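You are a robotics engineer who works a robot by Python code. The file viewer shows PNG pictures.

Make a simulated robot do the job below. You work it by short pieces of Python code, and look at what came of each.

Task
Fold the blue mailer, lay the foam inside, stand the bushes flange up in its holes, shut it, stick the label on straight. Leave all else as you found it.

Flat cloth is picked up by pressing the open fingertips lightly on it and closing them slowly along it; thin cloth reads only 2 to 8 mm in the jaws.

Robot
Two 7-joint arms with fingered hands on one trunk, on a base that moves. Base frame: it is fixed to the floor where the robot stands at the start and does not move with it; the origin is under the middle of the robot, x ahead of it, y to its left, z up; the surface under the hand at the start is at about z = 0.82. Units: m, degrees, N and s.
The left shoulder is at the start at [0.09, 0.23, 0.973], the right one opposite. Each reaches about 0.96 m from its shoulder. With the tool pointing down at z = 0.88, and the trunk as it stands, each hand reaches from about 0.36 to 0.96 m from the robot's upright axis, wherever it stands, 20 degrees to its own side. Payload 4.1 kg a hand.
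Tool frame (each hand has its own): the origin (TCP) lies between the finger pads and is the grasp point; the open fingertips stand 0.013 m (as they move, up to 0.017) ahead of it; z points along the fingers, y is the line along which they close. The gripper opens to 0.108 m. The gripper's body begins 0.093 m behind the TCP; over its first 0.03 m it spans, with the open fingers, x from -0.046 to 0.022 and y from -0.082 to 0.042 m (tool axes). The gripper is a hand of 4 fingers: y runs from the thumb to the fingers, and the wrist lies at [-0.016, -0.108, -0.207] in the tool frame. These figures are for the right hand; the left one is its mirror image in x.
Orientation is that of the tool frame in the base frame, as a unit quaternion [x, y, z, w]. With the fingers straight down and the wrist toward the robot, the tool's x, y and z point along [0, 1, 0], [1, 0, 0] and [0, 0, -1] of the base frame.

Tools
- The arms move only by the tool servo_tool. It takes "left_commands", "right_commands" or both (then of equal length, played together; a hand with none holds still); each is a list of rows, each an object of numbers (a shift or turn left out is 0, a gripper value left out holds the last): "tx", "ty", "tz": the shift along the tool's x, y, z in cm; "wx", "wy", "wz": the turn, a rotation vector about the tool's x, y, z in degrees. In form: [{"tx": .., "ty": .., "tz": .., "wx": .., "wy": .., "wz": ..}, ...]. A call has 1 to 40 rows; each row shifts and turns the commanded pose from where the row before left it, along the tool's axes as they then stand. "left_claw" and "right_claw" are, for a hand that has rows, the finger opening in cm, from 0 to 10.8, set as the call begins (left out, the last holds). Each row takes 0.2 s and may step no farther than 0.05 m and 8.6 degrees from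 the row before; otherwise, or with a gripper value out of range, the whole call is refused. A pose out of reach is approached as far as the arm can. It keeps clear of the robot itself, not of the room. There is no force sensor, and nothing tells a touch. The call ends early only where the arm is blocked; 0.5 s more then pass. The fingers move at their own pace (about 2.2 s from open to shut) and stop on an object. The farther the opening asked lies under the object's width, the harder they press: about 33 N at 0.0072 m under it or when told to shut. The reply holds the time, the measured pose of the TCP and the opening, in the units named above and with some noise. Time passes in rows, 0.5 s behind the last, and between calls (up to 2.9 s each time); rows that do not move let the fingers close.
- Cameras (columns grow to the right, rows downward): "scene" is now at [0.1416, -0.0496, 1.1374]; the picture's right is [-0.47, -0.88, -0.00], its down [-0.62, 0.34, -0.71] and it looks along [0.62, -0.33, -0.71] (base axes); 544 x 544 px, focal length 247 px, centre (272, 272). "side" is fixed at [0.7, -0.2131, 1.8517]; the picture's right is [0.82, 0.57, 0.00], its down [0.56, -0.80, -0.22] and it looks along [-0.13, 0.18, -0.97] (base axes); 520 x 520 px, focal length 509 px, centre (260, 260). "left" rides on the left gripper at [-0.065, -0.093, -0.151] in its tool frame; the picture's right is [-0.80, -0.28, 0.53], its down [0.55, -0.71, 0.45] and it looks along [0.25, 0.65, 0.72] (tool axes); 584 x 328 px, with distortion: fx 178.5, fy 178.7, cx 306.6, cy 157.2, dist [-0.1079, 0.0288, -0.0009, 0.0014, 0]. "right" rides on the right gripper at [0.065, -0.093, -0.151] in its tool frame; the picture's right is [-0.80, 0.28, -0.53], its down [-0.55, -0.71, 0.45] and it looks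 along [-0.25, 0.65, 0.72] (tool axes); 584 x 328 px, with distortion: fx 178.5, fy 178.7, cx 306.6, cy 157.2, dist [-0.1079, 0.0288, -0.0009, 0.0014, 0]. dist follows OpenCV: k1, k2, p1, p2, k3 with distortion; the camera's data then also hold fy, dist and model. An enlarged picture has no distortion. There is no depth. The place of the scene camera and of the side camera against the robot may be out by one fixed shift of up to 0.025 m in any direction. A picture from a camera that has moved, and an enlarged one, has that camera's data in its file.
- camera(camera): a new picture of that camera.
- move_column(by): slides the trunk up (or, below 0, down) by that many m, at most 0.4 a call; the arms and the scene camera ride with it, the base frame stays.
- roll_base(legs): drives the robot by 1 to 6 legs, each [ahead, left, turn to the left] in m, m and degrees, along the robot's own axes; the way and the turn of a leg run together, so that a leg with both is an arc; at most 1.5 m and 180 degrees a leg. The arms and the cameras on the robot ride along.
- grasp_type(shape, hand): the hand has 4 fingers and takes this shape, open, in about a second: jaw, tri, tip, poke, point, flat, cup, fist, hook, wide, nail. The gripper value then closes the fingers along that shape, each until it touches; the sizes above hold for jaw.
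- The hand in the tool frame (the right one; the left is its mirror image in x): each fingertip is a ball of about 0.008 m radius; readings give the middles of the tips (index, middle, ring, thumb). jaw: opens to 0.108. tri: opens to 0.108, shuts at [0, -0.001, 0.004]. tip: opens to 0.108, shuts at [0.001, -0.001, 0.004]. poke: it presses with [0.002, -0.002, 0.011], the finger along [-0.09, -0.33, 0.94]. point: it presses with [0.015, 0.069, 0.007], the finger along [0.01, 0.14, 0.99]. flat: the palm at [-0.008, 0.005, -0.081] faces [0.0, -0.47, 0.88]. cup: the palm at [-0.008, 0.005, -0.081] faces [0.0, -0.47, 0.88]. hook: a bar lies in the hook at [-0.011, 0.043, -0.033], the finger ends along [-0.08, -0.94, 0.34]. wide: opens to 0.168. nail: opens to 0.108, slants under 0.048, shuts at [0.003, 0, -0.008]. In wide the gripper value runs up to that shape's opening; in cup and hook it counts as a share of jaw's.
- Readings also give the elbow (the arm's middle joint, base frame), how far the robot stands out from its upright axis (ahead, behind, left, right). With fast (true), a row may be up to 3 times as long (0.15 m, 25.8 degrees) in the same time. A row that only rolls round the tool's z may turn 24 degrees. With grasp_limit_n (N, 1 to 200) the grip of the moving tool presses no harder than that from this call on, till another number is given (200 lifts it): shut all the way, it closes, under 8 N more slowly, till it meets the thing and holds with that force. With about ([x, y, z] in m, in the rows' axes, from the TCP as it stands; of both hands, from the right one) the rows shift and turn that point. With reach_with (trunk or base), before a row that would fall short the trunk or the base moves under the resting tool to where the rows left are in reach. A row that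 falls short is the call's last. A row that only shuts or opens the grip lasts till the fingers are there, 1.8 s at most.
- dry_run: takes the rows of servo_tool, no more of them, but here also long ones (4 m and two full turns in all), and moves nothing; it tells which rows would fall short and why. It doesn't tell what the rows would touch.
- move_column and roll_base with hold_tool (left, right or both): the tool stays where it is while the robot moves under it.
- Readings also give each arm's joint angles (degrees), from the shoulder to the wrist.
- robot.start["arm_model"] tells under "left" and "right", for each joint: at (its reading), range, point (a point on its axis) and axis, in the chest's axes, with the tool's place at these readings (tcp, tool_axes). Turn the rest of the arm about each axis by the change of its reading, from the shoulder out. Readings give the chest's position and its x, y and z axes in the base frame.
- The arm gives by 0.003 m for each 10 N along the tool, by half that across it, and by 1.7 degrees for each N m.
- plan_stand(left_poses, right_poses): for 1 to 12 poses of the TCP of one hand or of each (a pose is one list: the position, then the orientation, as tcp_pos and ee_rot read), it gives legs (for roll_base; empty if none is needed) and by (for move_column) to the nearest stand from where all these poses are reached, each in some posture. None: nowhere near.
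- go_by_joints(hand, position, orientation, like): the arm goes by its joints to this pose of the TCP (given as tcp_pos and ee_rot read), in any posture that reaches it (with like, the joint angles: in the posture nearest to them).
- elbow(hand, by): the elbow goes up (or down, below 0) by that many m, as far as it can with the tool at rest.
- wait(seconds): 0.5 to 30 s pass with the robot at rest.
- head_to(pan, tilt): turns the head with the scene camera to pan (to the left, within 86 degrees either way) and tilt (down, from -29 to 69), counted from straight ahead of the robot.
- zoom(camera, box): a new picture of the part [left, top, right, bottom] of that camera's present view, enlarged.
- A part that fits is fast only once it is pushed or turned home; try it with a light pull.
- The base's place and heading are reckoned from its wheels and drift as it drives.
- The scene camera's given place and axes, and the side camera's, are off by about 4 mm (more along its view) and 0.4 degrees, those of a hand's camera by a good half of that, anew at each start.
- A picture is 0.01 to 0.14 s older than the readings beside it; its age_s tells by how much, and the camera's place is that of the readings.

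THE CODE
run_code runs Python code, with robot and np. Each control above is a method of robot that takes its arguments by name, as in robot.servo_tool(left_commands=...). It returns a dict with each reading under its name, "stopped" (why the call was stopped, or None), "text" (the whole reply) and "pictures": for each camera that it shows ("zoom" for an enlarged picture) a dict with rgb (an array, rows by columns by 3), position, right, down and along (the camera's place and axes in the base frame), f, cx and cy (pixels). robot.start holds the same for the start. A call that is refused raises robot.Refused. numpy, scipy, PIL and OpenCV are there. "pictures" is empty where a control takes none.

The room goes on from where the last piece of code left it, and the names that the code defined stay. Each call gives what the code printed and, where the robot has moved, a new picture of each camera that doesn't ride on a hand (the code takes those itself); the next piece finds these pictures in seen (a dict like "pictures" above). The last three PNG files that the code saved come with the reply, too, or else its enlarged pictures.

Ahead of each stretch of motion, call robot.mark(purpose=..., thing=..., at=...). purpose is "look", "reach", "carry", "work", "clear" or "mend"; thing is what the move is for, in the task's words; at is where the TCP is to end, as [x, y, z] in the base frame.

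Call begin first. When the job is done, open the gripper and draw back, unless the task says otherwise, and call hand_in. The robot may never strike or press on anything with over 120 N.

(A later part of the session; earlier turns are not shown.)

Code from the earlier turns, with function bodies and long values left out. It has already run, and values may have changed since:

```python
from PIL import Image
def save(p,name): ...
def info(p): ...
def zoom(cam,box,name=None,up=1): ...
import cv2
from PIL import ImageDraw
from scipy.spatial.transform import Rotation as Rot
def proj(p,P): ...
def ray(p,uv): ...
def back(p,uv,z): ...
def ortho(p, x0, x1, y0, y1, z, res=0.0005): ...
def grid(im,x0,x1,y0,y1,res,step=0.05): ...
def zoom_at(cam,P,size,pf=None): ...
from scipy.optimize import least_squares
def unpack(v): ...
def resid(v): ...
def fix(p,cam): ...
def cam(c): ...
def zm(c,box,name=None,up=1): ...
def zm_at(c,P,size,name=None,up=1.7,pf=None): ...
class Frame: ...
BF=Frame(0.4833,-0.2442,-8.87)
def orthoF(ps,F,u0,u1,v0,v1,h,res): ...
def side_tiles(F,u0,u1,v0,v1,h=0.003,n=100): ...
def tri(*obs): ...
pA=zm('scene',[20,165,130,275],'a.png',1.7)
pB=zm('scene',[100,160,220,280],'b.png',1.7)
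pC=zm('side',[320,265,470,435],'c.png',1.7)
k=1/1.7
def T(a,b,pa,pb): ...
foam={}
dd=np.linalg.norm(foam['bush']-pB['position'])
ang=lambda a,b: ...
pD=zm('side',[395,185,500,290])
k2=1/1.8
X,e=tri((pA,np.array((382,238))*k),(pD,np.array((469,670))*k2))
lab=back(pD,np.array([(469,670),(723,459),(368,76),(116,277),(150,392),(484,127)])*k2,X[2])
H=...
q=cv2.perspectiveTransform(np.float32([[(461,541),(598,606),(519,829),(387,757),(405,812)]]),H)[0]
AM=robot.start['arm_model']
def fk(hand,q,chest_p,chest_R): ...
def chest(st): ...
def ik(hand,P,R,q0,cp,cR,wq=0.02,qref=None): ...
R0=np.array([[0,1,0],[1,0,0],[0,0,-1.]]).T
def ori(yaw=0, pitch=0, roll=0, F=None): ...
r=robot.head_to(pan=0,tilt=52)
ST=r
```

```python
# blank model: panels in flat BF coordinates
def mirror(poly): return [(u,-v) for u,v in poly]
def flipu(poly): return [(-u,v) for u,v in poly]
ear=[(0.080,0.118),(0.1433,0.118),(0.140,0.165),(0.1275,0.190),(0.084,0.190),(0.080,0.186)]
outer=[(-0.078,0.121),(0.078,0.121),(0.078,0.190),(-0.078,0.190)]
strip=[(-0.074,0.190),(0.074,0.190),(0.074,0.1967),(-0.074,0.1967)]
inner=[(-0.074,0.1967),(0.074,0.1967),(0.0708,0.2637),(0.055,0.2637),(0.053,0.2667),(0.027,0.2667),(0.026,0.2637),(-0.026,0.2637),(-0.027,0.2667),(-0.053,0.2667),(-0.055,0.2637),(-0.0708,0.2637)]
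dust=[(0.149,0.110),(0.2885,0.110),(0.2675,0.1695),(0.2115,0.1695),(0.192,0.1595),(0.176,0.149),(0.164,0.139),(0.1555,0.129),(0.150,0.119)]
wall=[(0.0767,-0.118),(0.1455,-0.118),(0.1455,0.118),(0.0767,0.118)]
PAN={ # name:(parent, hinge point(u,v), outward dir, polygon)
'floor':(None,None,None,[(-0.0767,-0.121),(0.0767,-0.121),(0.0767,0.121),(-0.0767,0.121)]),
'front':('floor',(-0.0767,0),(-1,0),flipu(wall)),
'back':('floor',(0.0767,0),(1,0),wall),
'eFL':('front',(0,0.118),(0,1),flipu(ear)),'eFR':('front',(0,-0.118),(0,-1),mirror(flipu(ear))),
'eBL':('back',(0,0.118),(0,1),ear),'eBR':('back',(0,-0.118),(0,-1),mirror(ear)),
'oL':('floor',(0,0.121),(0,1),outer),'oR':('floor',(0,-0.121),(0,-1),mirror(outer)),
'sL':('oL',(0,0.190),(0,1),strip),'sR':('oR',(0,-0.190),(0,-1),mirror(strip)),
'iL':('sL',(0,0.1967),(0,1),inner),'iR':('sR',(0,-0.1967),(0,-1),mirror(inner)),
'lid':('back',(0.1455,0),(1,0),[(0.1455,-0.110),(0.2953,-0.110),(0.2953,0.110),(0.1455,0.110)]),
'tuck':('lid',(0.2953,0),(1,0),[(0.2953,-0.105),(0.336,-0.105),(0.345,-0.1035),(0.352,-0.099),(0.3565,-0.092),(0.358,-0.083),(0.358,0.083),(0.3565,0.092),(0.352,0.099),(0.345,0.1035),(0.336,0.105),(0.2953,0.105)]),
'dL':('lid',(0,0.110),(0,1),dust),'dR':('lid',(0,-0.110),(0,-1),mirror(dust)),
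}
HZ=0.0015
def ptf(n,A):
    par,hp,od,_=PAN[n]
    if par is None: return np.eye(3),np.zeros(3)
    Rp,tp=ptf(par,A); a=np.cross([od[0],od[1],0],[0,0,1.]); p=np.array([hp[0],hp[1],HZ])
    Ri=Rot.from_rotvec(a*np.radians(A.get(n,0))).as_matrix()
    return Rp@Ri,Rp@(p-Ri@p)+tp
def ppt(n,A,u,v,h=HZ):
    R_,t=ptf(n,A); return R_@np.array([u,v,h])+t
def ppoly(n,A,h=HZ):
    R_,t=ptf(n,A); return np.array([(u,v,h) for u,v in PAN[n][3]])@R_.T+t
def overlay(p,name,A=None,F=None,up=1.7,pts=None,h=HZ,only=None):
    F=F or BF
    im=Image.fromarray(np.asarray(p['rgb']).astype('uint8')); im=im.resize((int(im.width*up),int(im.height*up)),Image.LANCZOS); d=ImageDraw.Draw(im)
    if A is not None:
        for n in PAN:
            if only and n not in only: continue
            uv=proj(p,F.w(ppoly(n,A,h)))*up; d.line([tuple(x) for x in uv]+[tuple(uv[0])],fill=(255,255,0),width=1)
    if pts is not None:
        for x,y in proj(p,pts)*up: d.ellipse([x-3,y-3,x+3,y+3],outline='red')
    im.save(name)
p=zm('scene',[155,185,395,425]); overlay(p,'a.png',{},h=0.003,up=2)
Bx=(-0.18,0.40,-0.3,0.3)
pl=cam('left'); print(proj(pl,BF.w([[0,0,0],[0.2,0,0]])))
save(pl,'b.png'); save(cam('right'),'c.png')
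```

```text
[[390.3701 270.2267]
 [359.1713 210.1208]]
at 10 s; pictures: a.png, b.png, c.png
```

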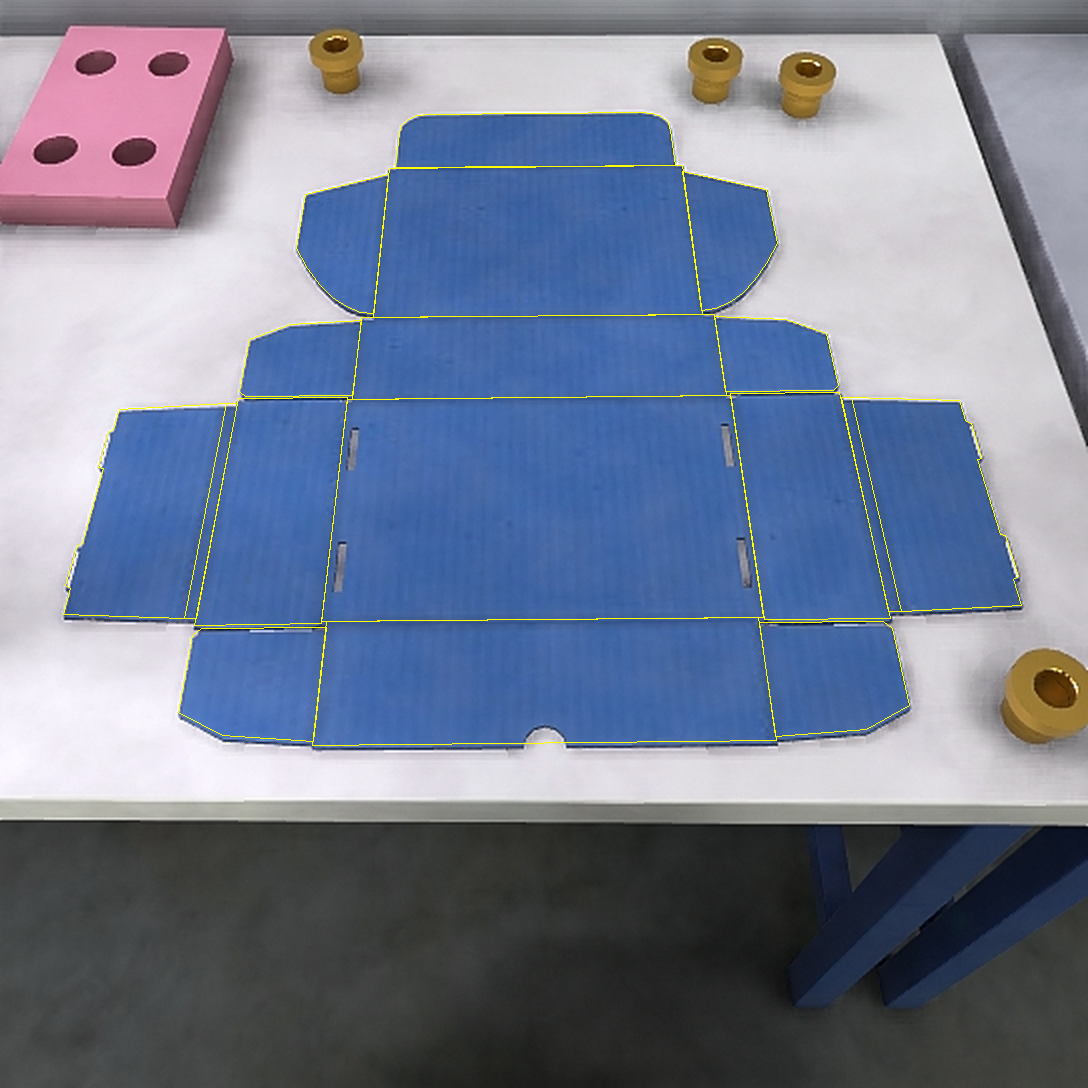

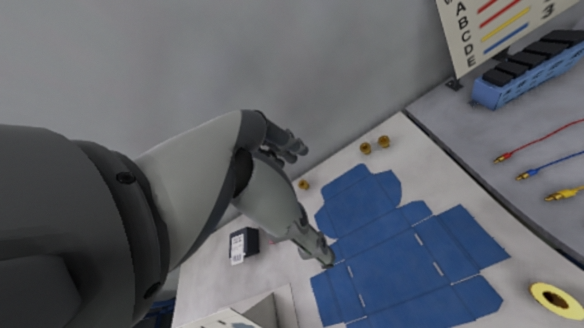

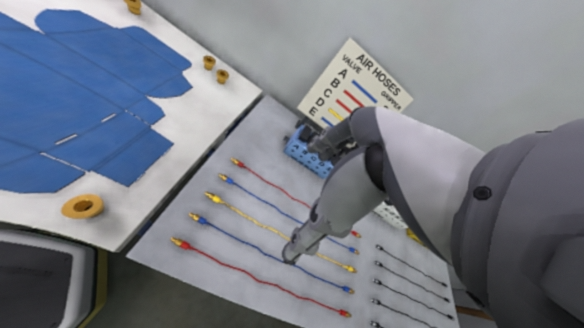

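```python
from scipy.spatial.transform import Slerp
from scipy.interpolate import PchipInterpolator
def meas(h,st=None):
    st=st or ST
    return np.array(st[h+'_tcp_pos']),Rot.from_quat(st[h+'_ee_rot']).as_matrix()
CMD={h:meas(h) for h in('left','right')}
def rang(Ra,Rb): return np.degrees(np.linalg.norm(Rot.from_matrix(Ra.T@Rb).as_rotvec()))
def dense(start,wps,step=0.035,astep=6.5,ease=True,smooth=True,n=None):
    """poses through the waypoints (P,R[,step]); smooth curve, even pace"""
    Ps=[start[0]];Rs=[start[1]];s=[0.]
    for w in wps:
        st_=w[2] if len(w)>2 else step
        d=max(np.linalg.norm(w[0]-Ps[-1])/st_,rang(Rs[-1],w[1])/astep,1e-3)
        s.append(s[-1]+d);Ps.append(np.array(w[0],float));Rs.append(w[1])
    s=np.array(s);L=s[-1]
    N=n or max(1,int(np.ceil(L))+(1 if ease and L>2 else 0))
    w_=np.ones(N)
    if ease and N>3: w_[0]=0.55;w_[-1]=0.45
    t=np.clip(np.cumsum(w_)/w_.sum()*L,0,L)
    Ps=np.array(Ps)
    P=PchipInterpolator(s,Ps)(t) if smooth and len(s)>2 else np.stack([np.interp(t,s,Ps[:,i]) for i in range(3)],-1)
    R=Slerp(s,Rot.from_matrix(np.array(Rs)))(t).as_matrix()
    return list(zip(P,R))
def torows(start,poses):
    rows=[];P0,R0_=start
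    for P,R in poses:
        t=R0_.T@(P-P0)*100;w=np.degrees(Rot.from_matrix(R0_.T@R).as_rotvec())
        rows.append(dict(tx=float(t[0]),ty=float(t[1]),tz=float(t[2]),wx=float(w[0]),wy=float(w[1]),wz=float(w[2])));P0,R0_=P,R
    return rows
def plan(left=None,right=None,**kw):
    W={h:w for h,w in(('left',left),('right',right)) if w}
    D={h:dense(CMD[h],w,**kw) for h,w in W.items()}
    N=max(len(d) for d in D.values())
    return {h:(d if len(d)==N else dense(CMD[h],W[h],**{**kw,'n':N})) for h,d in D.items()}
def dry(D):
    out=robot.dry_run(**{h+'_commands':torows(CMD[h],d)[:40] for h,d in D.items()}); print(out['text'][:900]); return out
def report(hs=('left','right')):
    for h in hs:
        P,R=meas(h); print(h,'BF',BF.l(P),'err mm',np.round(BF.R.T@(P-CMD[h][0])*1000,1),'deg',np.round(np.degrees(Rot.from_matrix(CMD[h][1].T@R).as_rotvec()),1),'gap',ST[h+'_finger_gap'],ST[h+'_shape'],'q',ST[h+'_joint angles'],'elbow',BF.l(ST[h+'_elbow']).round(2))
def play(D,lc=None,rc=None,quiet=False,**kw):
    global ST
    N=max(len(d) for d in D.values()); D={h:list(d)+[d[-1]]*(N-len(d)) for h,d in D.items()}
    for i in range(0,N,40):
        a={h+'_commands':torows(CMD[h],d[i:i+40]) for h,d in D.items()}
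        if lc is not None: a['left_claw']=lc
        if rc is not None: a['right_claw']=rc
        ST=robot.servo_tool(**a,**kw)
        for h,d in D.items(): CMD[h]=d[i:i+40][-1]
        if ST['stopped']:
            print('STOPPED',ST['stopped']); print(ST['text'][:600]); report(D); raise RuntimeError('stopped')
    if not quiet: print('t',ST['time'],'rows',N); report(D)
    return ST
def go(left=None,right=None,lc=None,rc=None,skw={},**kw): return play(plan(left,right,**kw),lc,rc,**skw)
def pose(u,v,z,yaw=0,pitch=0,roll=0,tip=(0,0,0),step=None):
    R=ori(yaw,pitch,roll,BF); P=BF.w([u,v,z])-R@np.array(tip,float)
    return (P,R) if step is None else (P,R,step)
def mark(purpose,thing,at): robot.mark(purpose=purpose,thing=thing,at=[round(float(x),4) for x in at])
def tips(h,st=None):
    st=st or ST; P,R=meas(h,st); return np.array(st[h+'_fingertips'])@R.T+P
D=plan(left=[pose(0.02,0.03,0.2,-30),pose(0.0,0.075,0.06,-45)],right=[pose(-0.12,-0.25,0.2),pose(-0.125,-0.06,0.06)])
print({h:len(d) for h,d in D.items()})
o=dry(D); print(o.keys())
```

```text
{'left': 17, 'right': 17}
right hand would fall short: row 4, 5, 6, 7, 8, 9, 10, 11, 12, 13, 14, 15, 16, 17 (row 4: joint 1, 4 at its end (1 is at the shoulder); short by 0.008 m and 0.0 degrees; another posture of the arm reaches the last pose; with reach_with the robot looks for a place from which the rows are in reach)
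left fingertips at the last pose, as now bent (base frame): [[0.524, -0.222, 0.877], [0.54, -0.211, 0.877], [0.554, -0.201, 0.881], [0.465, -0.113, 0.879]]
right fingertips at the last pose, as now bent (base frame): [[0.412, -0.284, 0.877], [0.41, -0.303, 0.877], [0.407, -0.321, 0.881], [0.289, -0.281, 0.879]]
dict_keys(['stopped', 'text', 'right hand would fall short', 'left fingertips at the last pose, as now bent (base frame)', 'right fingertips at the last pose, as now bent (base frame)', 'pictures'])
at 10 s; pictures: scene, side
```

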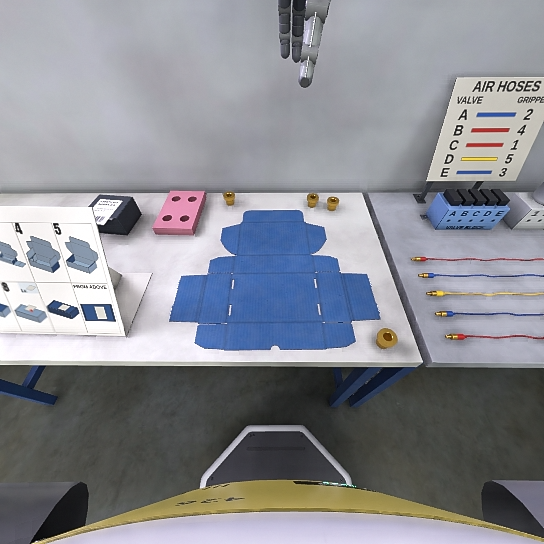

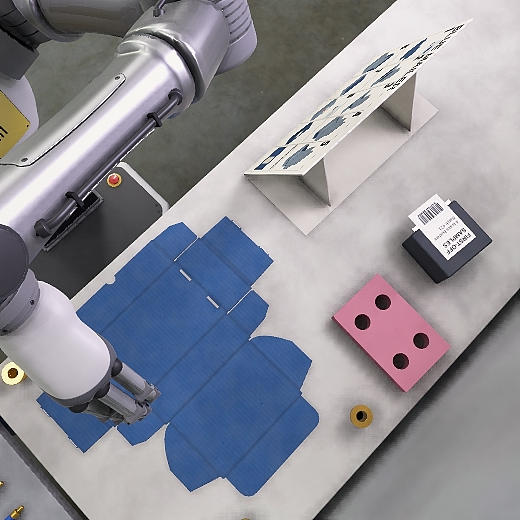

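```python
def simq(h,poses,every=1,q=None):
    q=np.array(ST[h+'_joint angles'] if q is None else q); cp,cR=chest(ST); out=[]
    for i,(P,R) in enumerate(poses):
        q,e1,e2=ik(h,P,R,q,cp,cR); out.append(q)
        if i%every==0 or i==len(poses)-1:
            pts=fk(h,q,cp,cR)[2]; print(i,q.round(0),round(e1,1),round(e2,1),'elb',BF.l(pts[3]).round(2),'wr',BF.l(pts[5]).round(2))
    return out
print(BF.l(CMD['right'][0]),BF.l(CMD['left'][0]))
D=plan(left=[pose(0.04,0.04,0.22,-30),pose(0.0,0.075,0.06,-45)],right=[pose(0.0,-0.36,0.17),pose(-0.04,-0.17,0.09),pose(-0.125,-0.06,0.05)])
o=dry(D); simq('right',D['right'],3); _=simq('left',D['left'],3)
```

```text
[-0.0498 -0.5145  0.3392] [ 0.0762 -0.0455  0.4697]
right hand would fall short: row 12, 13, 14, 15, 16, 17, 18 (row 12: joint 1, 2, 4 at its end (1 is at the shoulder); short by 0.016 m and 0.0 degrees; another posture of the arm reaches the last pose; with reach_with the robot looks for a place from which the rows are in reach)
left fingertips at the last pose, as now bent (base frame): [[0.524, -0.221, 0.877], [0.54, -0.211, 0.877], [0.554, -0.201, 0.881], [0.465, -0.113, 0.879]]
right fingertips at the last pose, as now bent (base frame): [[0.412, -0.283, 0.867], [0.41, -0.302, 0.867], [0.407, -0.32, 0.871], [0.289, -0.28, 0.869]]
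0 [-21.  92.  44. 128.  86. -76.  34.] 0.0 0.0 elb [-0.45 -0.62  0.4 ] wr [-0.15 -0.52  0.53]
3 [-23. 104.  22. 134.  71. -54.  54.] 0.0 0.0 elb [-0.42 -0.61  0.47] wr [-0.12 -0.46  0.45]
6 [-46. 124.  24. 136.  42. -38.  89.] 0.0 0.0 elb [-0.34 -0.56  0.55] wr [-0.11 -0.38  0.38]
9 [-63. 137.  34. 140.  24. -46. 115.] 0.0 0.0 elb [-0.26 -0.52  0.55] wr [-0.12 -0.29  0.34]
12 [-64. 145.  34. 142.  17. -42. 129.] 33.0 8.4 elb [-0.22 -0.49  0.55] wr [-0.14 -0.25  0.32]
15 [-64. 145.  30. 142.   1. -30. 141.] 82.4 21.4 elb [-0.22 -0.49  0.55] wr [-0.16 -0.26  0.32]
17 [-64. 145.  27. 142. -11. -25. 151.] 106.8 27.5 elb [-0.22 -0.49  0.55] wr [-0.17 -0.26  0.31]
0 [ 113.   40.  -64.   85.  -99.   96. -113.] 0.0 0.0 elb [-0.08  0.3   0.59] wr [-0.03 -0.02  0.66]
3 [ 105.   45.  -64.   97. -101.   88. -115.] 0.0 0.0 elb [-0.07  0.35  0.54] wr [-0.04  0.02  0.59]
6 [  96.   50.  -65.  107. -104.   80. -119.] 0.0 0.0 elb [-0.08  0.39  0.5 ] wr [-0.04  0.06  0.52]
9 [  88.   54.  -67.  113. -109.   71. -125.] 0.0 0.0 elb [-0.08  0.43  0.45] wr [-0.04  0.1   0.45]
12 [  80.   56.  -70.  117. -114.   63. -130.] 0.0 0.0 elb [-0.1   0.46  0.41] wr [-0.05  0.13  0.38]
15 [  72.   57.  -74.  119. -120.   54. -136.] 0.0 0.0 elb [-0.11  0.47  0.37] wr [-0.06  0.15  0.3 ]
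17 [  69.   58.  -76.  119. -123.   50. -139.] 0.0 0.0 elb [-0.12  0.48  0.35] wr [-0.07  0.16  0.27]
at 10 s; pictures: scene, side
```

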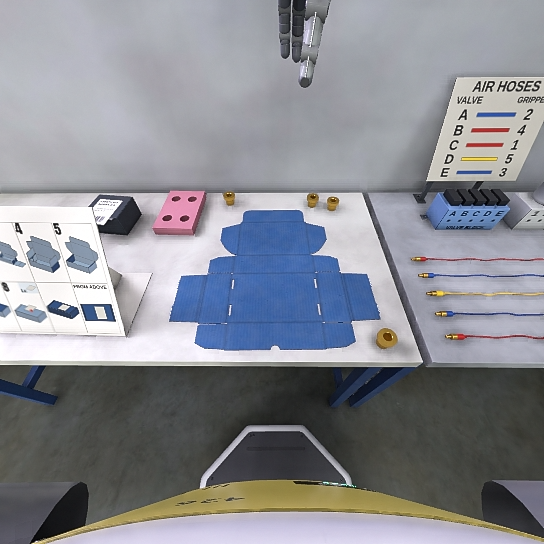

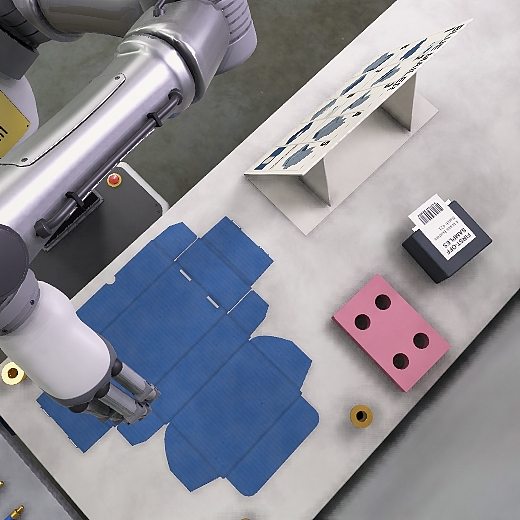

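```python
rng=np.random.default_rng(0)
def margin(h,q):
    lo,hi=np.array(AM[h]['range']).T; return np.minimum(q-lo,hi-q).min()
def family(h,P,R,n=25,cp=None):
    c0,cR=chest(ST); cp=c0 if cp is None else cp
    lo,hi=np.array(AM[h]['range']).T; S=[]
    for i in range(n):
        q,e1,e2=ik(h,P,R,rng.uniform(lo,hi),cp,cR,wq=0.002)
        if e1<1 and e2<0.5: S.append(q)
    S.sort(key=lambda q:(np.sign(q[5]),q[2]))
    for q in S:
        pts=fk(h,q,cp,cR)[2]; print('  ',q.round(0),'m',round(margin(h,q)),'elb',BF.l(pts[3]).round(2))
    return S
print('front'); S=family('right',*pose(-0.125,-0.06,0.01))
print('side'); S=family('right',*pose(0,-0.25,0.01,90))
```

```text
front
   [  11.   16.  -62.  139.  -19. -113.   57.] m 2 elb [-0.35 -0.31  0.  ]
   [  11.   16.  -62.  139.  -19. -113.   57.] m 2 elb [-0.35 -0.31  0.  ]
   [  11.   16.  -62.  139.  -19. -113.   57.] m 2 elb [-0.35 -0.31  0.  ]
   [  11.   16.  -62.  139.  -19. -113.   57.] m 2 elb [-0.35 -0.31  0.  ]
   [  10.   15.  -61.  139.  -20. -113.   56.] m 2 elb [-0.35 -0.31  0.  ]
   [  -5.   -3.  -49.  136.  -32. -104.   30.] m 8 elb [-0.45 -0.2  -0.01]
   [-19. -21. -42. 134. -40. -91.   8.] m 2 elb [-0.51 -0.08  0.03]
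   [ 136.  -21. -137.  135. -145.   53.   25.] m 2 elb [-0.2   0.07  0.52]
   [  78.   33.  -96.  137. -144.   98.  -57.] m 7 elb [-0.05 -0.33  0.33]
   [  76.   33.  -94.  137. -145.   99.  -59.] m 7 elb [-0.05 -0.34  0.32]
   [  54.   36.  -72.  139. -155.  109.  -83.] m 5 elb [-0.11 -0.39  0.2 ]
   [  42.   34.  -61.  140. -161.  113.  -97.] m 2 elb [-0.16 -0.4   0.15]
side
   [  80.   74. -105.  117.  121.  -30.  -59.] m 27 elb [-0.18 -0.54  0.43]
   [ 66.  75. -87. 118. 110. -38. -51.] m 26 elb [-0.21 -0.56  0.39]
   [ 40.  70. -53. 118.  98. -55. -46.] m 26 elb [-0.25 -0.57  0.29]
   [  77.   73. -114.  101.  -33.   32.   84.] m 33 elb [-0.19 -0.54  0.41]
   [ 59.  73. -87.  98. -53.  43.  99.] m 46 elb [-0.21 -0.56  0.35]
   [ 57.  73. -84.  97. -55.  44. 101.] m 47 elb [-0.22 -0.56  0.35]
   [ 41.  69. -59.  96. -68.  56. 108.] m 48 elb [-0.24 -0.56  0.28]
   [ 29.  59. -36.  94. -82.  71. 113.] m 44 elb [-0.26 -0.54  0.21]
   [ 27.  56. -30.  94. -85.  75. 113.] m 40 elb [-0.26 -0.53  0.19]
   [  19.   23.   10.   95. -118.  113.  105.] m 2 elb [-0.27 -0.38  0.05]
   [102.  -8. 145. 118. 103.  95.  -3.] m 2 elb [-0.06 -0.08  0.4 ]
   [102.  -8. 145. 118. 103.  95.  -3.] m 2 elb [-0.06 -0.08  0.4 ]
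at 10 s; pictures: none, as the robot has not moved
```

```python
def best(h,P,R,cp,seeds,wq=0.01):
    cR=chest(ST)[1]; lo,hi=np.array(AM[h]['range']).T; out=None
    for s in seeds:
        q,e1,e2=ik(h,P,R,np.array(s,float),cp,cR,wq=wq)
        if e1<1 and e2<0.5 and (out is None or margin(h,q)>margin(h,out)): out=q
    return out
KP={'front':(-0.125,-0.06,0.01,0),'front30':(-0.125,-0.06,0.01,20),'hold':(0,-0.075,0,45),'ear':(0.11,-0.17,0.01,90),'side':(0,-0.25,0.01,90),'sideup':(0,-0.1,0.15,90),'lid':(0.15,-0.1,0.2,30),'bushn':(-0.135,-0.255,0.04,45),'bushf':(0.37,-0.2,0.04,0)}
c0=chest(ST)[0]
for du,dz in((0,0.1),(0,0.2),(-0.1,0),(-0.08,0.1)):
    print('stand',du,dz)
    for n,kp in KP.items():
        cp=c0+BF.d([du,0,dz]); P,R=pose(*kp)
        q=best('right',P,R,cp,[(45,50,-65,100,-110,65,-130+360*0),(45,50,-65,100,-80,65,120),(45,50,-65,100,80,-65,0)])
        print('  ',n,None if q is None else (q.round(0),round(margin('right',q)),BF.l(fk('right',q,cp,chest(ST)[1])[2][3]).round(2)))
```

```text
stand 0 0.1
   front (array([ 10.,  25., -70., 127., -18., -96.,  72.]), 17, array([-0.36, -0.37,  0.12]))
   front30 (array([ 10.,  32., -68., 131., -10., -82.,  56.]), 13, array([-0.35, -0.41,  0.14]))
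   hold (array([ 23.,  37., -58., 117.,  24., -61.,  26.]), 27, array([-0.27, -0.44,  0.19]))
   ear (array([ 45.,  44., -55.,  88.,  91., -59., -53.]), 56, array([-0.16, -0.45,  0.3 ]))
   side (array([ 33.,  59., -56.,  86., -74.,  55., 101.]), 58, array([-0.25, -0.54,  0.31]))
   sideup (array([ 51.,  54., -58., 101., -84.,  58., 135.]), 37, array([-0.16, -0.49,  0.36]))
   lid (array([ 51.,  43., -52., 113.,  45., -73.,  41.]), 31, array([-0.13, -0.44,  0.33]))
   bushn (array([  32.,   82.,  -69.,  128., -137.,   29., -153.]), 16, array([-0.31, -0.6 ,  0.42]))
   bushf (array([ 65.,  21., -70.,  36.,  52., -40.,  41.]), 34, array([-0.06, -0.28,  0.33]))
stand 0 0.2
   front (array([  4.,  25., -69., 111., -23., -78.,  75.]), 33, array([-0.4 , -0.37,  0.21]))
   front30 (array([  4.,  29., -67., 114., -16., -65.,  57.]), 30, array([-0.4 , -0.4 ,  0.23]))
   hold (array([ 17.,  30., -56., 102.,  20., -50.,  18.]), 42, array([-0.3 , -0.4 ,  0.25]))
   ear (array([ 41.,  36., -56.,  73.,  91., -56., -66.]), 59, array([-0.16, -0.41,  0.35]))
   side (array([ 28.,  50., -57.,  71., -74.,  52.,  89.]), 63, array([-0.25, -0.5 ,  0.35]))
   sideup (array([ 44.,  49., -62.,  93., -87.,  52., 127.]), 45, array([-0.17, -0.48,  0.41]))
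   lid (array([ 42.,  38., -53., 106.,  36., -66.,  37.]), 38, array([-0.16, -0.42,  0.36]))
   bushn (array([ -9.,  55., -42., 125.,  26., -42.,   8.]), 19, array([-0.46, -0.54,  0.33]))
   bushf None
stand -0.1 0
   front (array([  53.,   39.,  -63.,  125., -152.,   97.,  -97.]), 12, array([-0.22, -0.41,  0.21]))
   front30 (array([  51.,   45.,  -62.,  125., -146.,   80., -116.]), 18, array([-0.24, -0.45,  0.23]))
   hold (array([ 41.,  40., -55., 113.,  42., -63.,  26.]), 31, array([-0.27, -0.44,  0.17]))
   ear (array([ 58.,  38., -49.,  69.,  97., -72., -60.]), 43, array([-0.2 , -0.4 ,  0.25]))
   side (array([ 47.,  56., -54.,  74., -70.,  67., 102.]), 48, array([-0.28, -0.51,  0.25]))
   sideup (array([ 64.,  50., -56.,  84., -73.,  69., 128.]), 44, array([-0.21, -0.45,  0.31]))
   lid (array([ 70.,  43., -54.,  93.,  62., -70.,  32.]), 45, array([-0.17, -0.4 ,  0.33]))
   bushn (array([ 18.,  73., -40., 139.,  51., -53.,  22.]), 5, array([-0.44, -0.59,  0.26]))
   bushf None
stand -0.08 0.1
   front (array([ 17.,  25., -64., 120.,  -9., -91.,  70.]), 24, array([-0.38, -0.37,  0.13]))
   front30 (array([ 18.,  31., -63., 123.,   0., -78.,  55.]), 21, array([-0.38, -0.4 ,  0.15]))
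   hold (array([ 32.,  35., -57., 105.,  33., -56.,  22.]), 39, array([-0.29, -0.42,  0.21]))
   ear (array([ 52.,  34., -51.,  64.,  95., -66., -67.]), 49, array([-0.19, -0.38,  0.3 ]))
   side (array([ 40.,  51., -56.,  68., -71.,  61.,  94.]), 54, array([-0.28, -0.49,  0.3 ]))
   sideup (array([ 55.,  48., -59.,  84., -78.,  62., 125.]), 47, array([-0.21, -0.45,  0.36]))
   lid (array([ 59.,  40., -55.,  96.,  51., -65.,  33.]), 48, array([-0.18, -0.41,  0.35]))
   bushn (array([  7.,  63., -41., 131.,  39., -50.,  15.]), 13, array([-0.46, -0.57,  0.28]))
   bushf None
at 10 s; pictures: none, as the robot has not moved
```

```python
def quat(R): return [float(x) for x in Rot.from_matrix(R).as_quat()]
def byjoints(h,ps,like=None):
    global ST
    a=dict(hand=h,position=[float(x) for x in ps[0]],orientation=quat(ps[1]))
    if like is not None: a['like']=[float(x) for x in like]
    ST=robot.go_by_joints(**a); print(ST['stopped'],ST['time']); CMD[h]=(ps[0],ps[1]); report([h])
pl_=pose(0.0,0.075,0.10,-45); pr_=pose(-0.125,-0.06,0.09)
mark('reach','floor of the blue mailer',pl_[0])
ST=robot.move_column(by=0.17)
byjoints('left',pl_,[25,38,-60,108,28,-52,22])
ST=robot.grasp_type(shape='nail',hand='right')
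mark('reach','front wall of the blue mailer',pr_[0])
byjoints('right',pr_,[8,30,-70,120,-20,-82,75])
print(ST['text'])
```

```text
None 16.9
left BF [-0.0001  0.0738  0.1011] err mm [-0.1 -1.2  1.1] deg [-0.   0.1  0. ] gap 0.1078 jaw q [25.5, 39.3, -57.4, 121.9, 24.7, -64.1, 29.6] elbow [-0.25  0.45  0.27]
None 21.8
right BF [-0.1246 -0.0587  0.0912] err mm [0.4 1.3 1.2] deg [ 0.1 -0.2  0.1] gap 0.1034 nail q [6.1, 22.2, -65.8, 128.7, -20.3, -96.6, 65.3] elbow [-0.38 -0.35  0.18]
time: 21.8
left_tcp_pos: [0.4946, -0.168, 0.9193]
left_ee_rot: [0.951, 0.31, 0.0, 0.001]
left_finger_gap: 0.1078
left_shape: jaw
left_fingertips: [[-0.0093, 0.0616, 0.0045], [0.0104, 0.0621, 0.0041], [0.028, 0.0621, -0.0001], [0.0071, -0.0606, 0.0027]]
left_joint angles: [25.5, 39.4, -57.5, 122.0, 24.7, -64.1, 29.7]
left_elbow: [0.3057, 0.2356, 1.0909]
right_tcp_pos: [0.3511, -0.283, 0.9112]
right_ee_rot: [0.76, 0.65, -0.002, 0.0]
right_finger_gap: 0.1034
right_shape: nail
right_fingertips: [[-0.0001, 0.0597, 0.0047], [-0.0091, -0.0045, -0.0509], [-0.0272, -0.0073, -0.0597], [-0.0075, -0.0607, 0.0024]]
right_joint angles: [6.1, 22.2, -65.8, 128.7, -20.3, -96.6, 65.3]
right_elbow: [0.054, -0.534, 1.0009]
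trunk travel left (down, up): [-0.868, 0.072]
robot x, y, heading: [-0.0154, -0.1642, -9.3]
stands out: [0.582, 0.289, 0.526, 0.43]
chest position: [-0.0106, -0.1633, 1.3613]
chest axes: [[0.9871, -0.16, -0.0025], [0.16, 0.9871, -0.0004], [0.0025, 0.0, 1.0]]
head pan, tilt: [-0.1, 52.1]
at 22 s; pictures: scene, side
```

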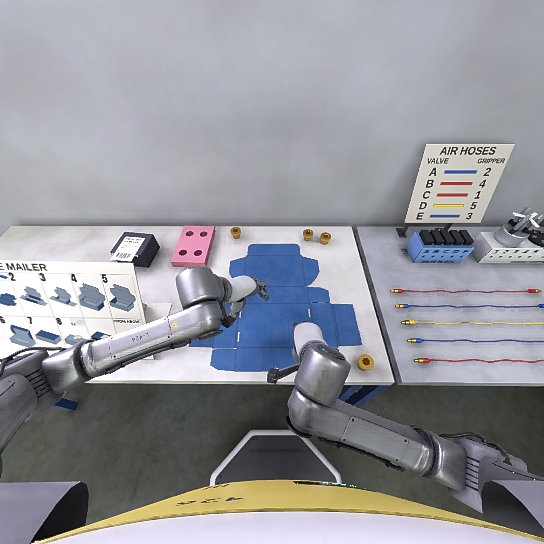

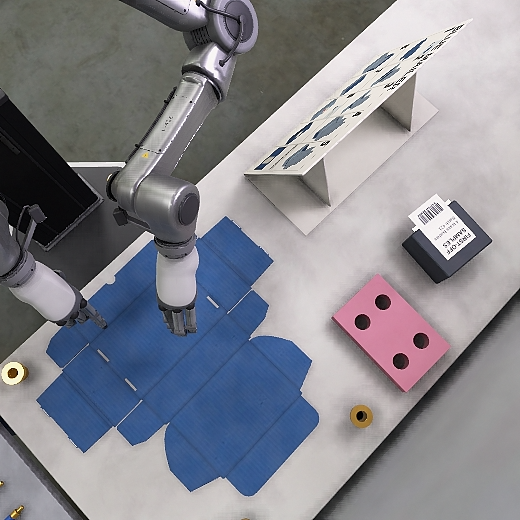

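```python
pl_=pose(0.005,0.07,0.03,-45); pr_=pose(-0.128,-0.06,0.03)
mark('reach','front wall of the blue mailer',pr_[0])
go(left=[pl_],right=[pr_],lc=4.0,rc=4.4,step=0.012)
print(ST['left_fingertips'],ST['right_fingertips'])
p=zm_at('right',tips('right')[[0,3]].mean(0),0.09,'a.png')
p=zm_at('left',tips('right')[[0,3]].mean(0),0.12,'b.png')
p=zm_at('side',tips('right')[[0,3]].mean(0),0.15,'c.png')
```

```text
t 24.2 rows 7
left BF [0.0047 0.0697 0.0292] err mm [-0.3 -0.3 -0.8] deg [-0.1 -0.   0. ] gap 0.0397 jaw q [22.3, 35.3, -59.8, 111.3, 20.4, -55.7, 26.8] elbow [-0.27  0.43  0.25]
right BF [-0.1272 -0.0602  0.0298] err mm [ 0.8 -0.2 -0.2] deg [ 0.1 -0.2  0.1] gap 0.0444 nail q [3.4, 23.9, -66.9, 120.1, -22.5, -86.3, 69.5] elbow [-0.4  -0.36  0.18]
[[-0.0086, 0.0284, 0.0045], [0.0104, 0.0282, 0.0051], [0.0268, 0.0285, 0.0005], [0.0011, -0.0277, 0.0033]] [[-0.0002, 0.0295, -0.0086], [-0.0091, -0.0045, -0.0509], [-0.0267, -0.0074, -0.0599], [-0.0005, -0.0314, -0.0084]]
at 24 s; pictures: scene, side, a.png, b.png, c.png
```

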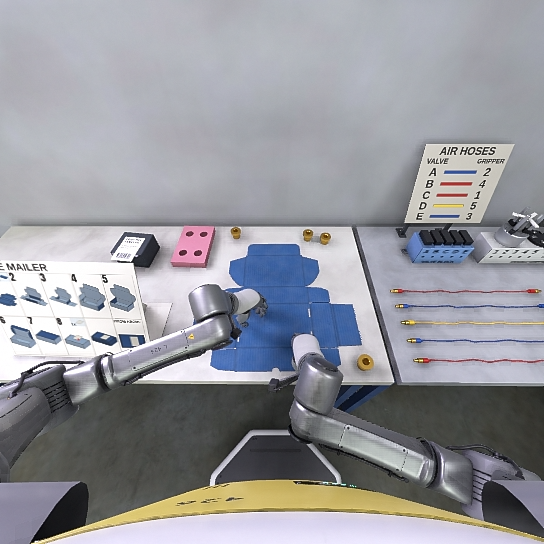

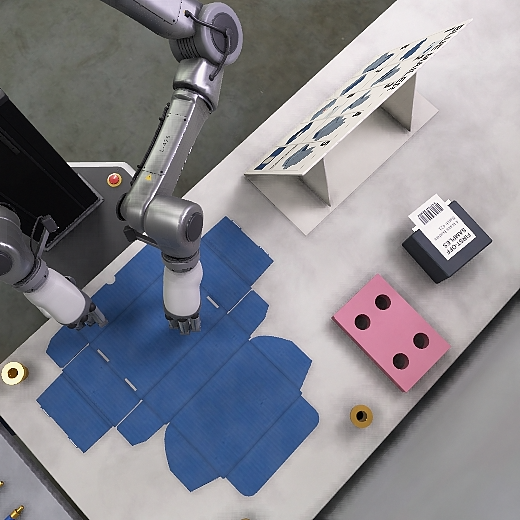

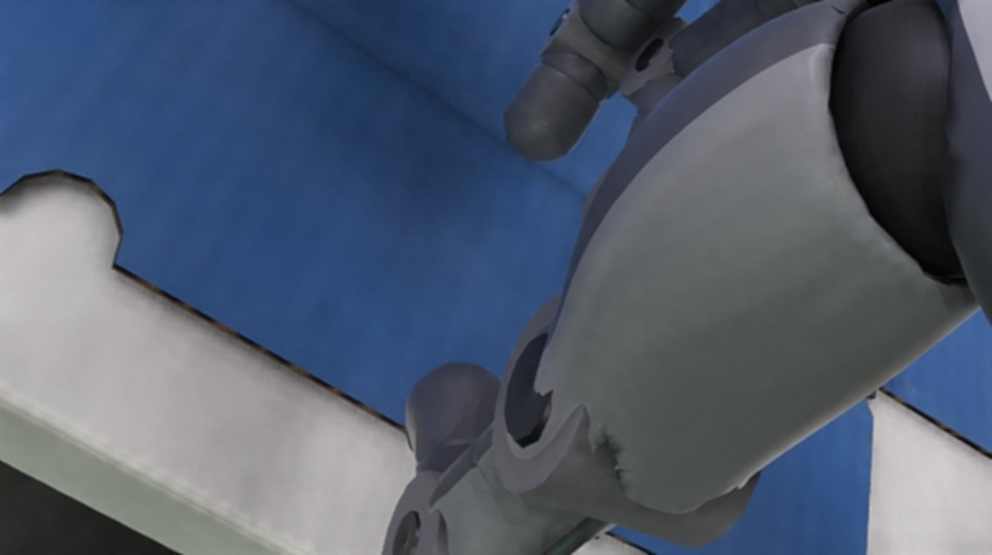

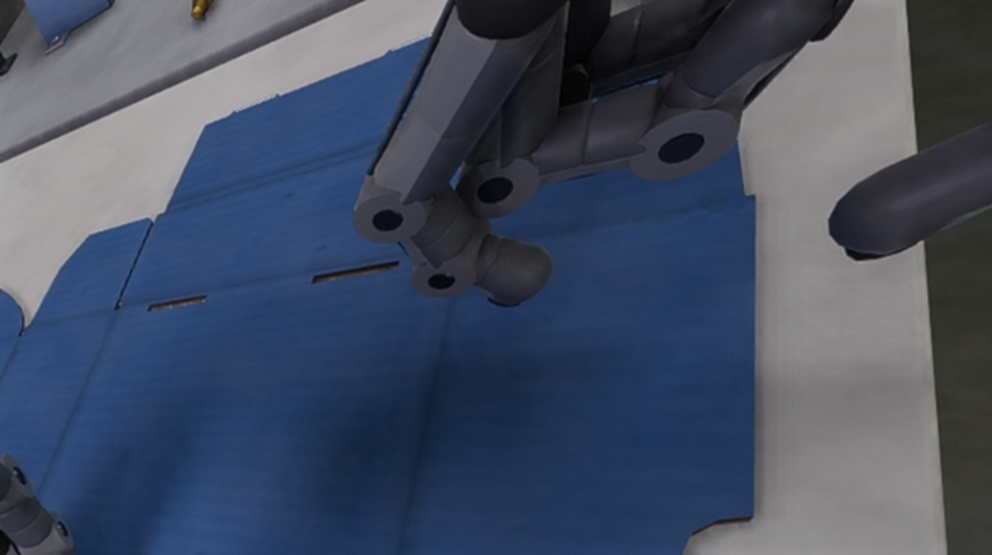

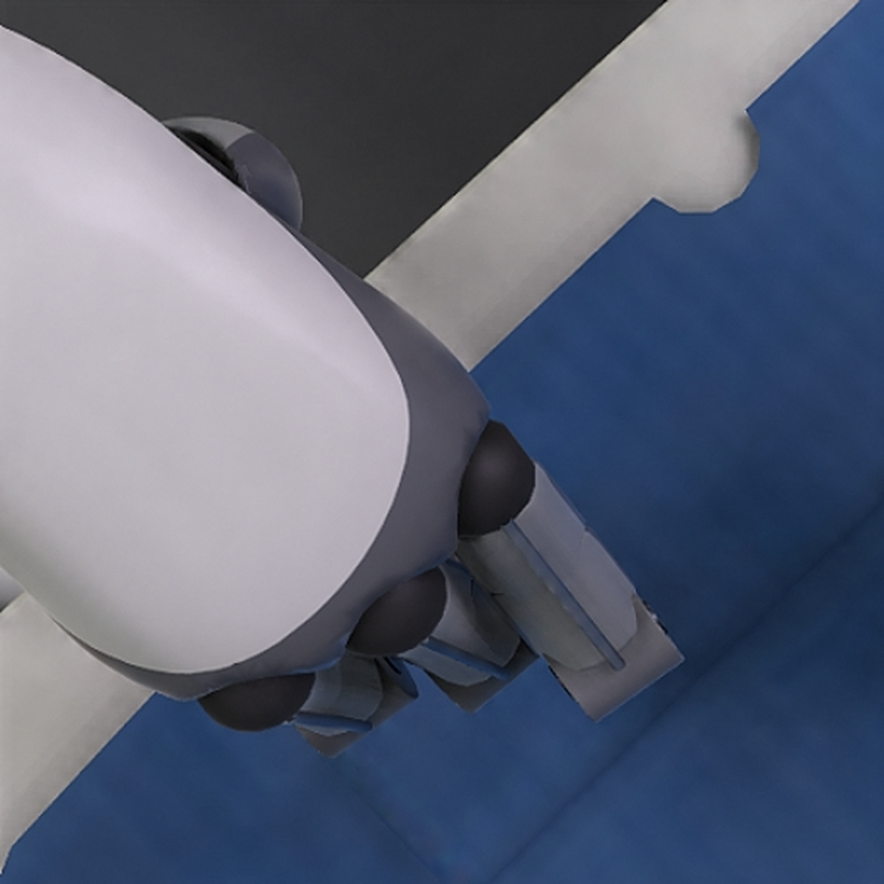

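```python
def toolplane(p,h,y0,y1,z0,z1,x=0,res=0.0001,step=0.01):
    P,R=meas(h); ys=np.arange(y1,y0,-res); zs=np.arange(z0,z1,res)
    Zz,Y=np.meshgrid(zs,ys,indexing='ij'); W=np.stack([np.full(Y.size,x),Y.ravel(),Zz.ravel()],-1)@R.T+P
    uv=proj(p,W).reshape(*Y.shape,2).astype('float32')-0.5
    im=cv2.remap(np.asarray(p['rgb']).astype('uint8'),uv[...,0],uv[...,1],cv2.INTER_CUBIC)
    im=np.clip(im.astype(float)*1.8,0,255).astype('uint8')
    im=Image.fromarray(im); d=ImageDraw.Draw(im)
    for y in np.arange(np.ceil(y0/step)*step,y1,step):
        d.text(((y1-y)/res-10,2),'%.2f'%y,fill='red')
        for z in np.arange(np.ceil(z0/step)*step,z1,step):
            c,r_=(y1-y)/res,(z-z0)/res; d.line([(c-3,r_),(c+3,r_)],fill='red'); d.line([(c,r_-3),(c,r_+3)],fill='red'); d.text((2,r_-5),'%.2f'%z,fill='red')
    for t in ST[h+'_fingertips']:
        c,r_=(y1-t[1])/res,(t[2]-z0)/res; k=0.008/res; d.ellipse([c-k,r_-k,c+k,r_+k],outline='yellow')
    return im
pl=cam('left'); P,R=meas('right'); print('view dir in tool',R.T@(P-pl['position']))
p1=zm_at('left',tips('right')[0],0.07); p2=zm_at('left',tips('right')[3],0.07)
a=toolplane(p1,'right',0.01,0.07,-0.05,0.01); b=toolplane(p2,'right',-0.075,-0.015,-0.05,0.01)
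Image.fromarray(np.hstack([np.array(a)[:600,:600],np.array(b)[:600,:600]])).save('a.png')
save(pl,'b.png')
```

```text
view dir in tool [-0.149  -0.0206  0.1523]
at 24 s; pictures: a.png, b.png
```

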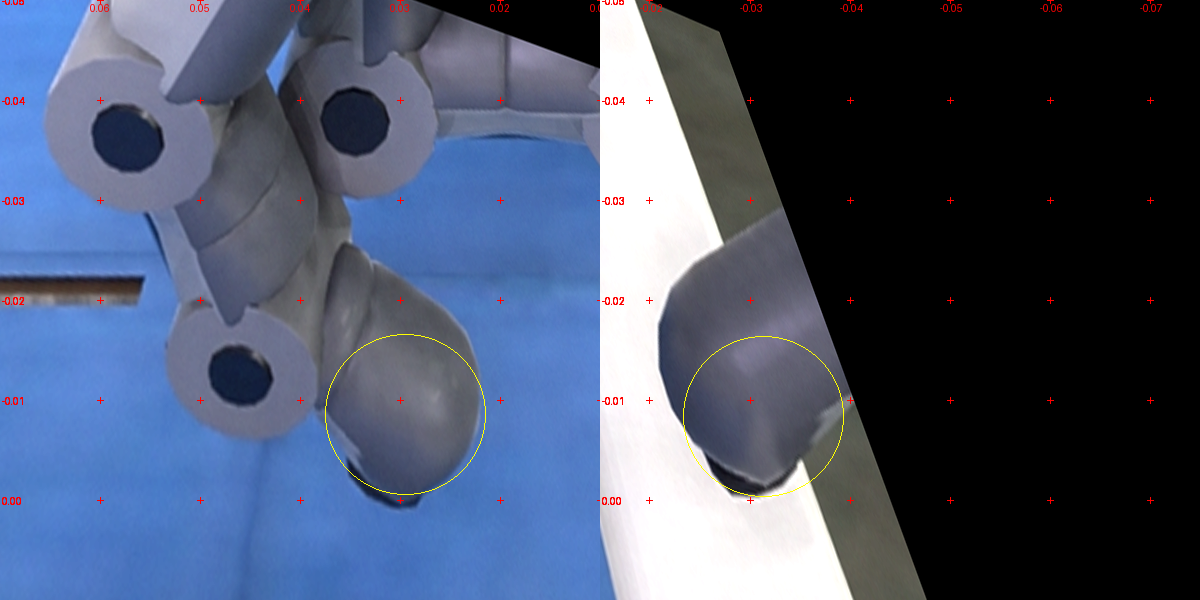

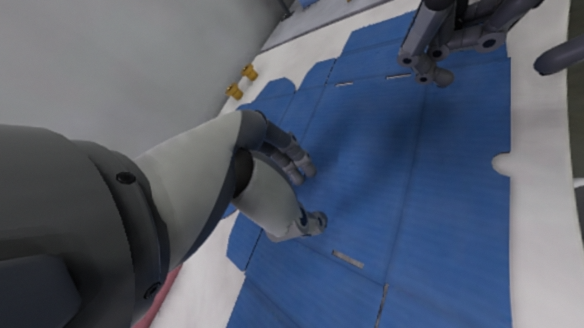

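```python
TH=np.array([-0.0005,-0.0314,-0.0084]); IX=np.array([-0.0002,0.0295,-0.0086])
pl_=pose(0.005,0.07,0.0125,-45); pr_=pose(-0.1555,-0.06,0.0095,0,8,tip=TH)
mark('reach','front wall of the blue mailer',pr_[0])
go(left=[pl_],right=[pr_],step=0.007,astep=3)
def tipinfo(h):
    print(h,np.array(ST[h+'_fingertips'])[[0,1,3]].tolist()); print('   BF',BF.l(tips(h))[[0,1,3]].round(4).tolist())
tipinfo('left');tipinfo('right')
p=zm_at('right',tips('right')[3],0.05,'a.png')
p=zm_at('left',tips('right')[3],0.05,'b.png')
```

```text
t 26.4 rows 5
left BF [0.0051 0.0692 0.0154] err mm [ 0.1 -0.8  2.9] deg [0. 0. 0.] gap 0.0416 jaw q [21.9, 34.5, -60.1, 109.0, 20.0, -54.0, 26.2] elbow [-0.27  0.42  0.24]
right BF [-0.1224 -0.0592  0.0065] err mm [0.8 0.3 0.9] deg [ 0.2 -0.3  0.1] gap 0.0444 nail q [1.5, 24.9, -69.7, 113.3, -33.6, -77.5, 76.5] elbow [-0.42 -0.37  0.18]
left [[-0.0096, 0.0264, 0.0036], [0.0104, 0.0282, 0.0051], [0.0017, -0.0287, 0.0028]]
   BF [[0.017, 0.0438, 0.0118], [0.0324, 0.0566, 0.0103], [-0.014, 0.0907, 0.0126]]
right [[-0.0002, 0.0295, -0.0086], [-0.0091, -0.0045, -0.0509], [-0.0005, -0.0314, -0.0084]]
   BF [[-0.0944, -0.0594, 0.019], [-0.1338, -0.068, 0.0564], [-0.1547, -0.0596, 0.0106]]
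at 26 s; pictures: scene, side, a.png, b.png
```

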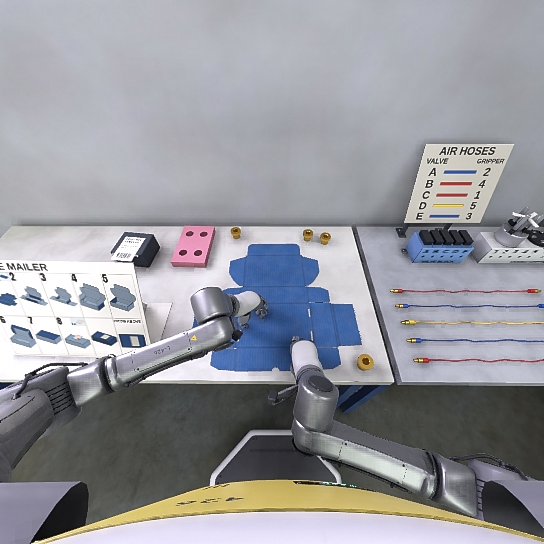

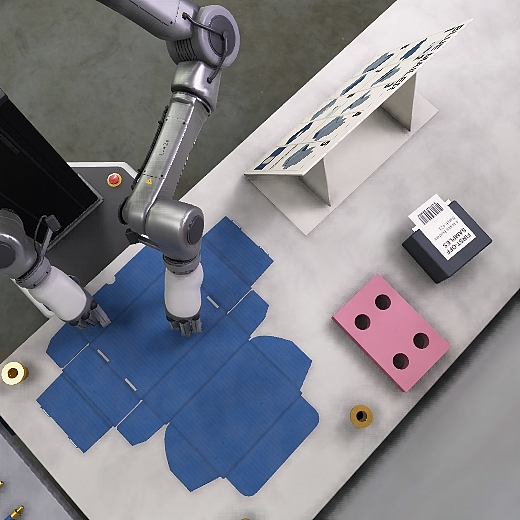

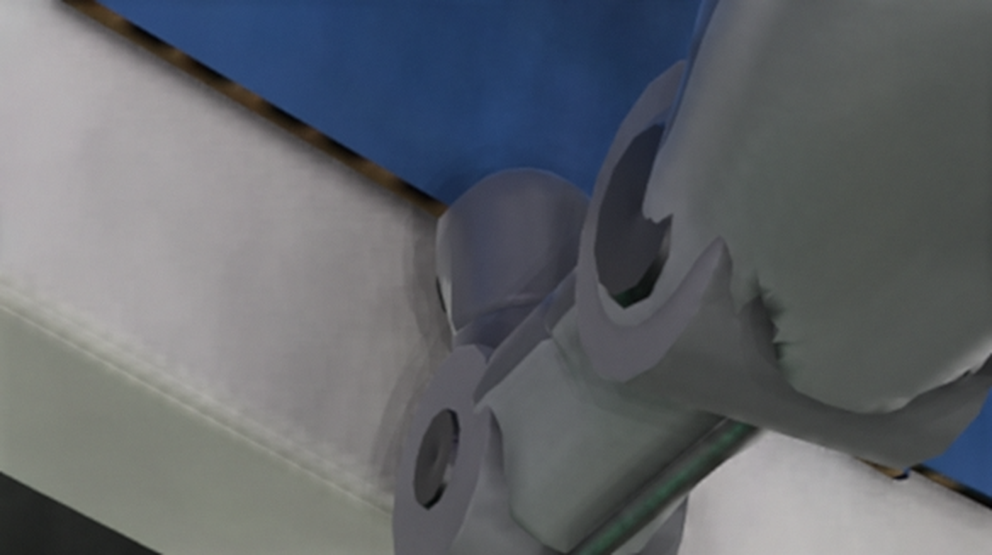

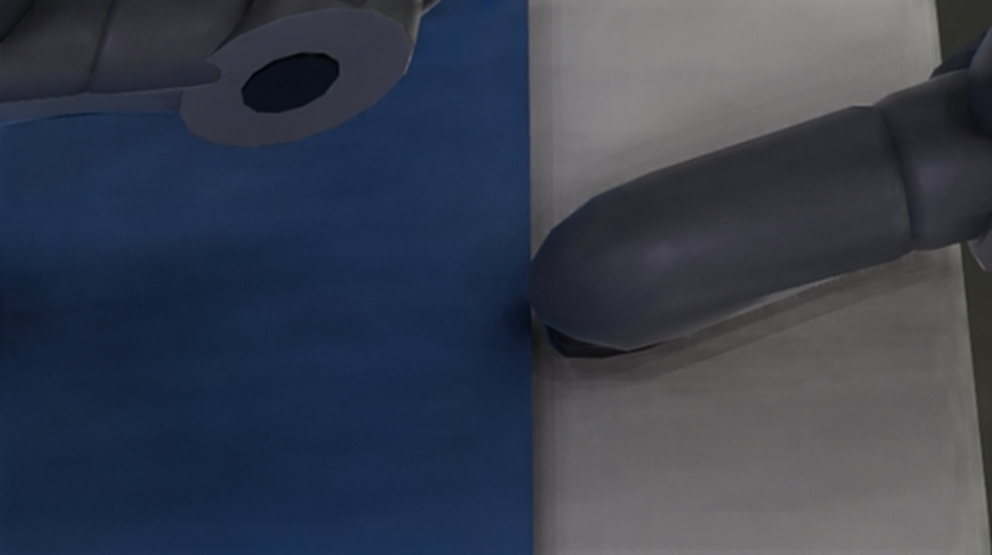

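```python
def now():
    global ST
    o=robot.camera(camera='right')
    return o
print(now().keys())
pr_=pose(-0.1485,-0.06,0.008,0,8,tip=TH)
mark('work','front wall of the blue mailer',pr_[0])
go(right=[pose(-0.1545,-0.06,0.008,0,8,tip=TH),pr_],step=0.002,smooth=False)
tipinfo('right')
p=zm_at('right',tips('right')[3],0.05,'a.png')
p=zm_at('left',tips('right')[3],0.05,'b.png')
```

```text
dict_keys(['stopped', 'text', 'taken', 'pictures'])
t 27.9 rows 5
right BF [-0.1185 -0.0601  0.0053] err mm [-2.2 -0.6  1.2] deg [ 0.3 -0.2  0.1] gap 0.0463 nail q [2.1, 24.7, -69.2, 112.8, -32.8, -77.1, 76.2] elbow [-0.41 -0.37  0.18]
right [[-0.0002, 0.0295, -0.0086], [-0.0091, -0.0045, -0.0509], [-0.0021, -0.0329, -0.009]]
   BF [[-0.0904, -0.0603, 0.0178], [-0.1297, -0.069, 0.0552], [-0.1523, -0.0621, 0.0098]]
at 28 s; pictures: scene, side, a.png, b.png
```

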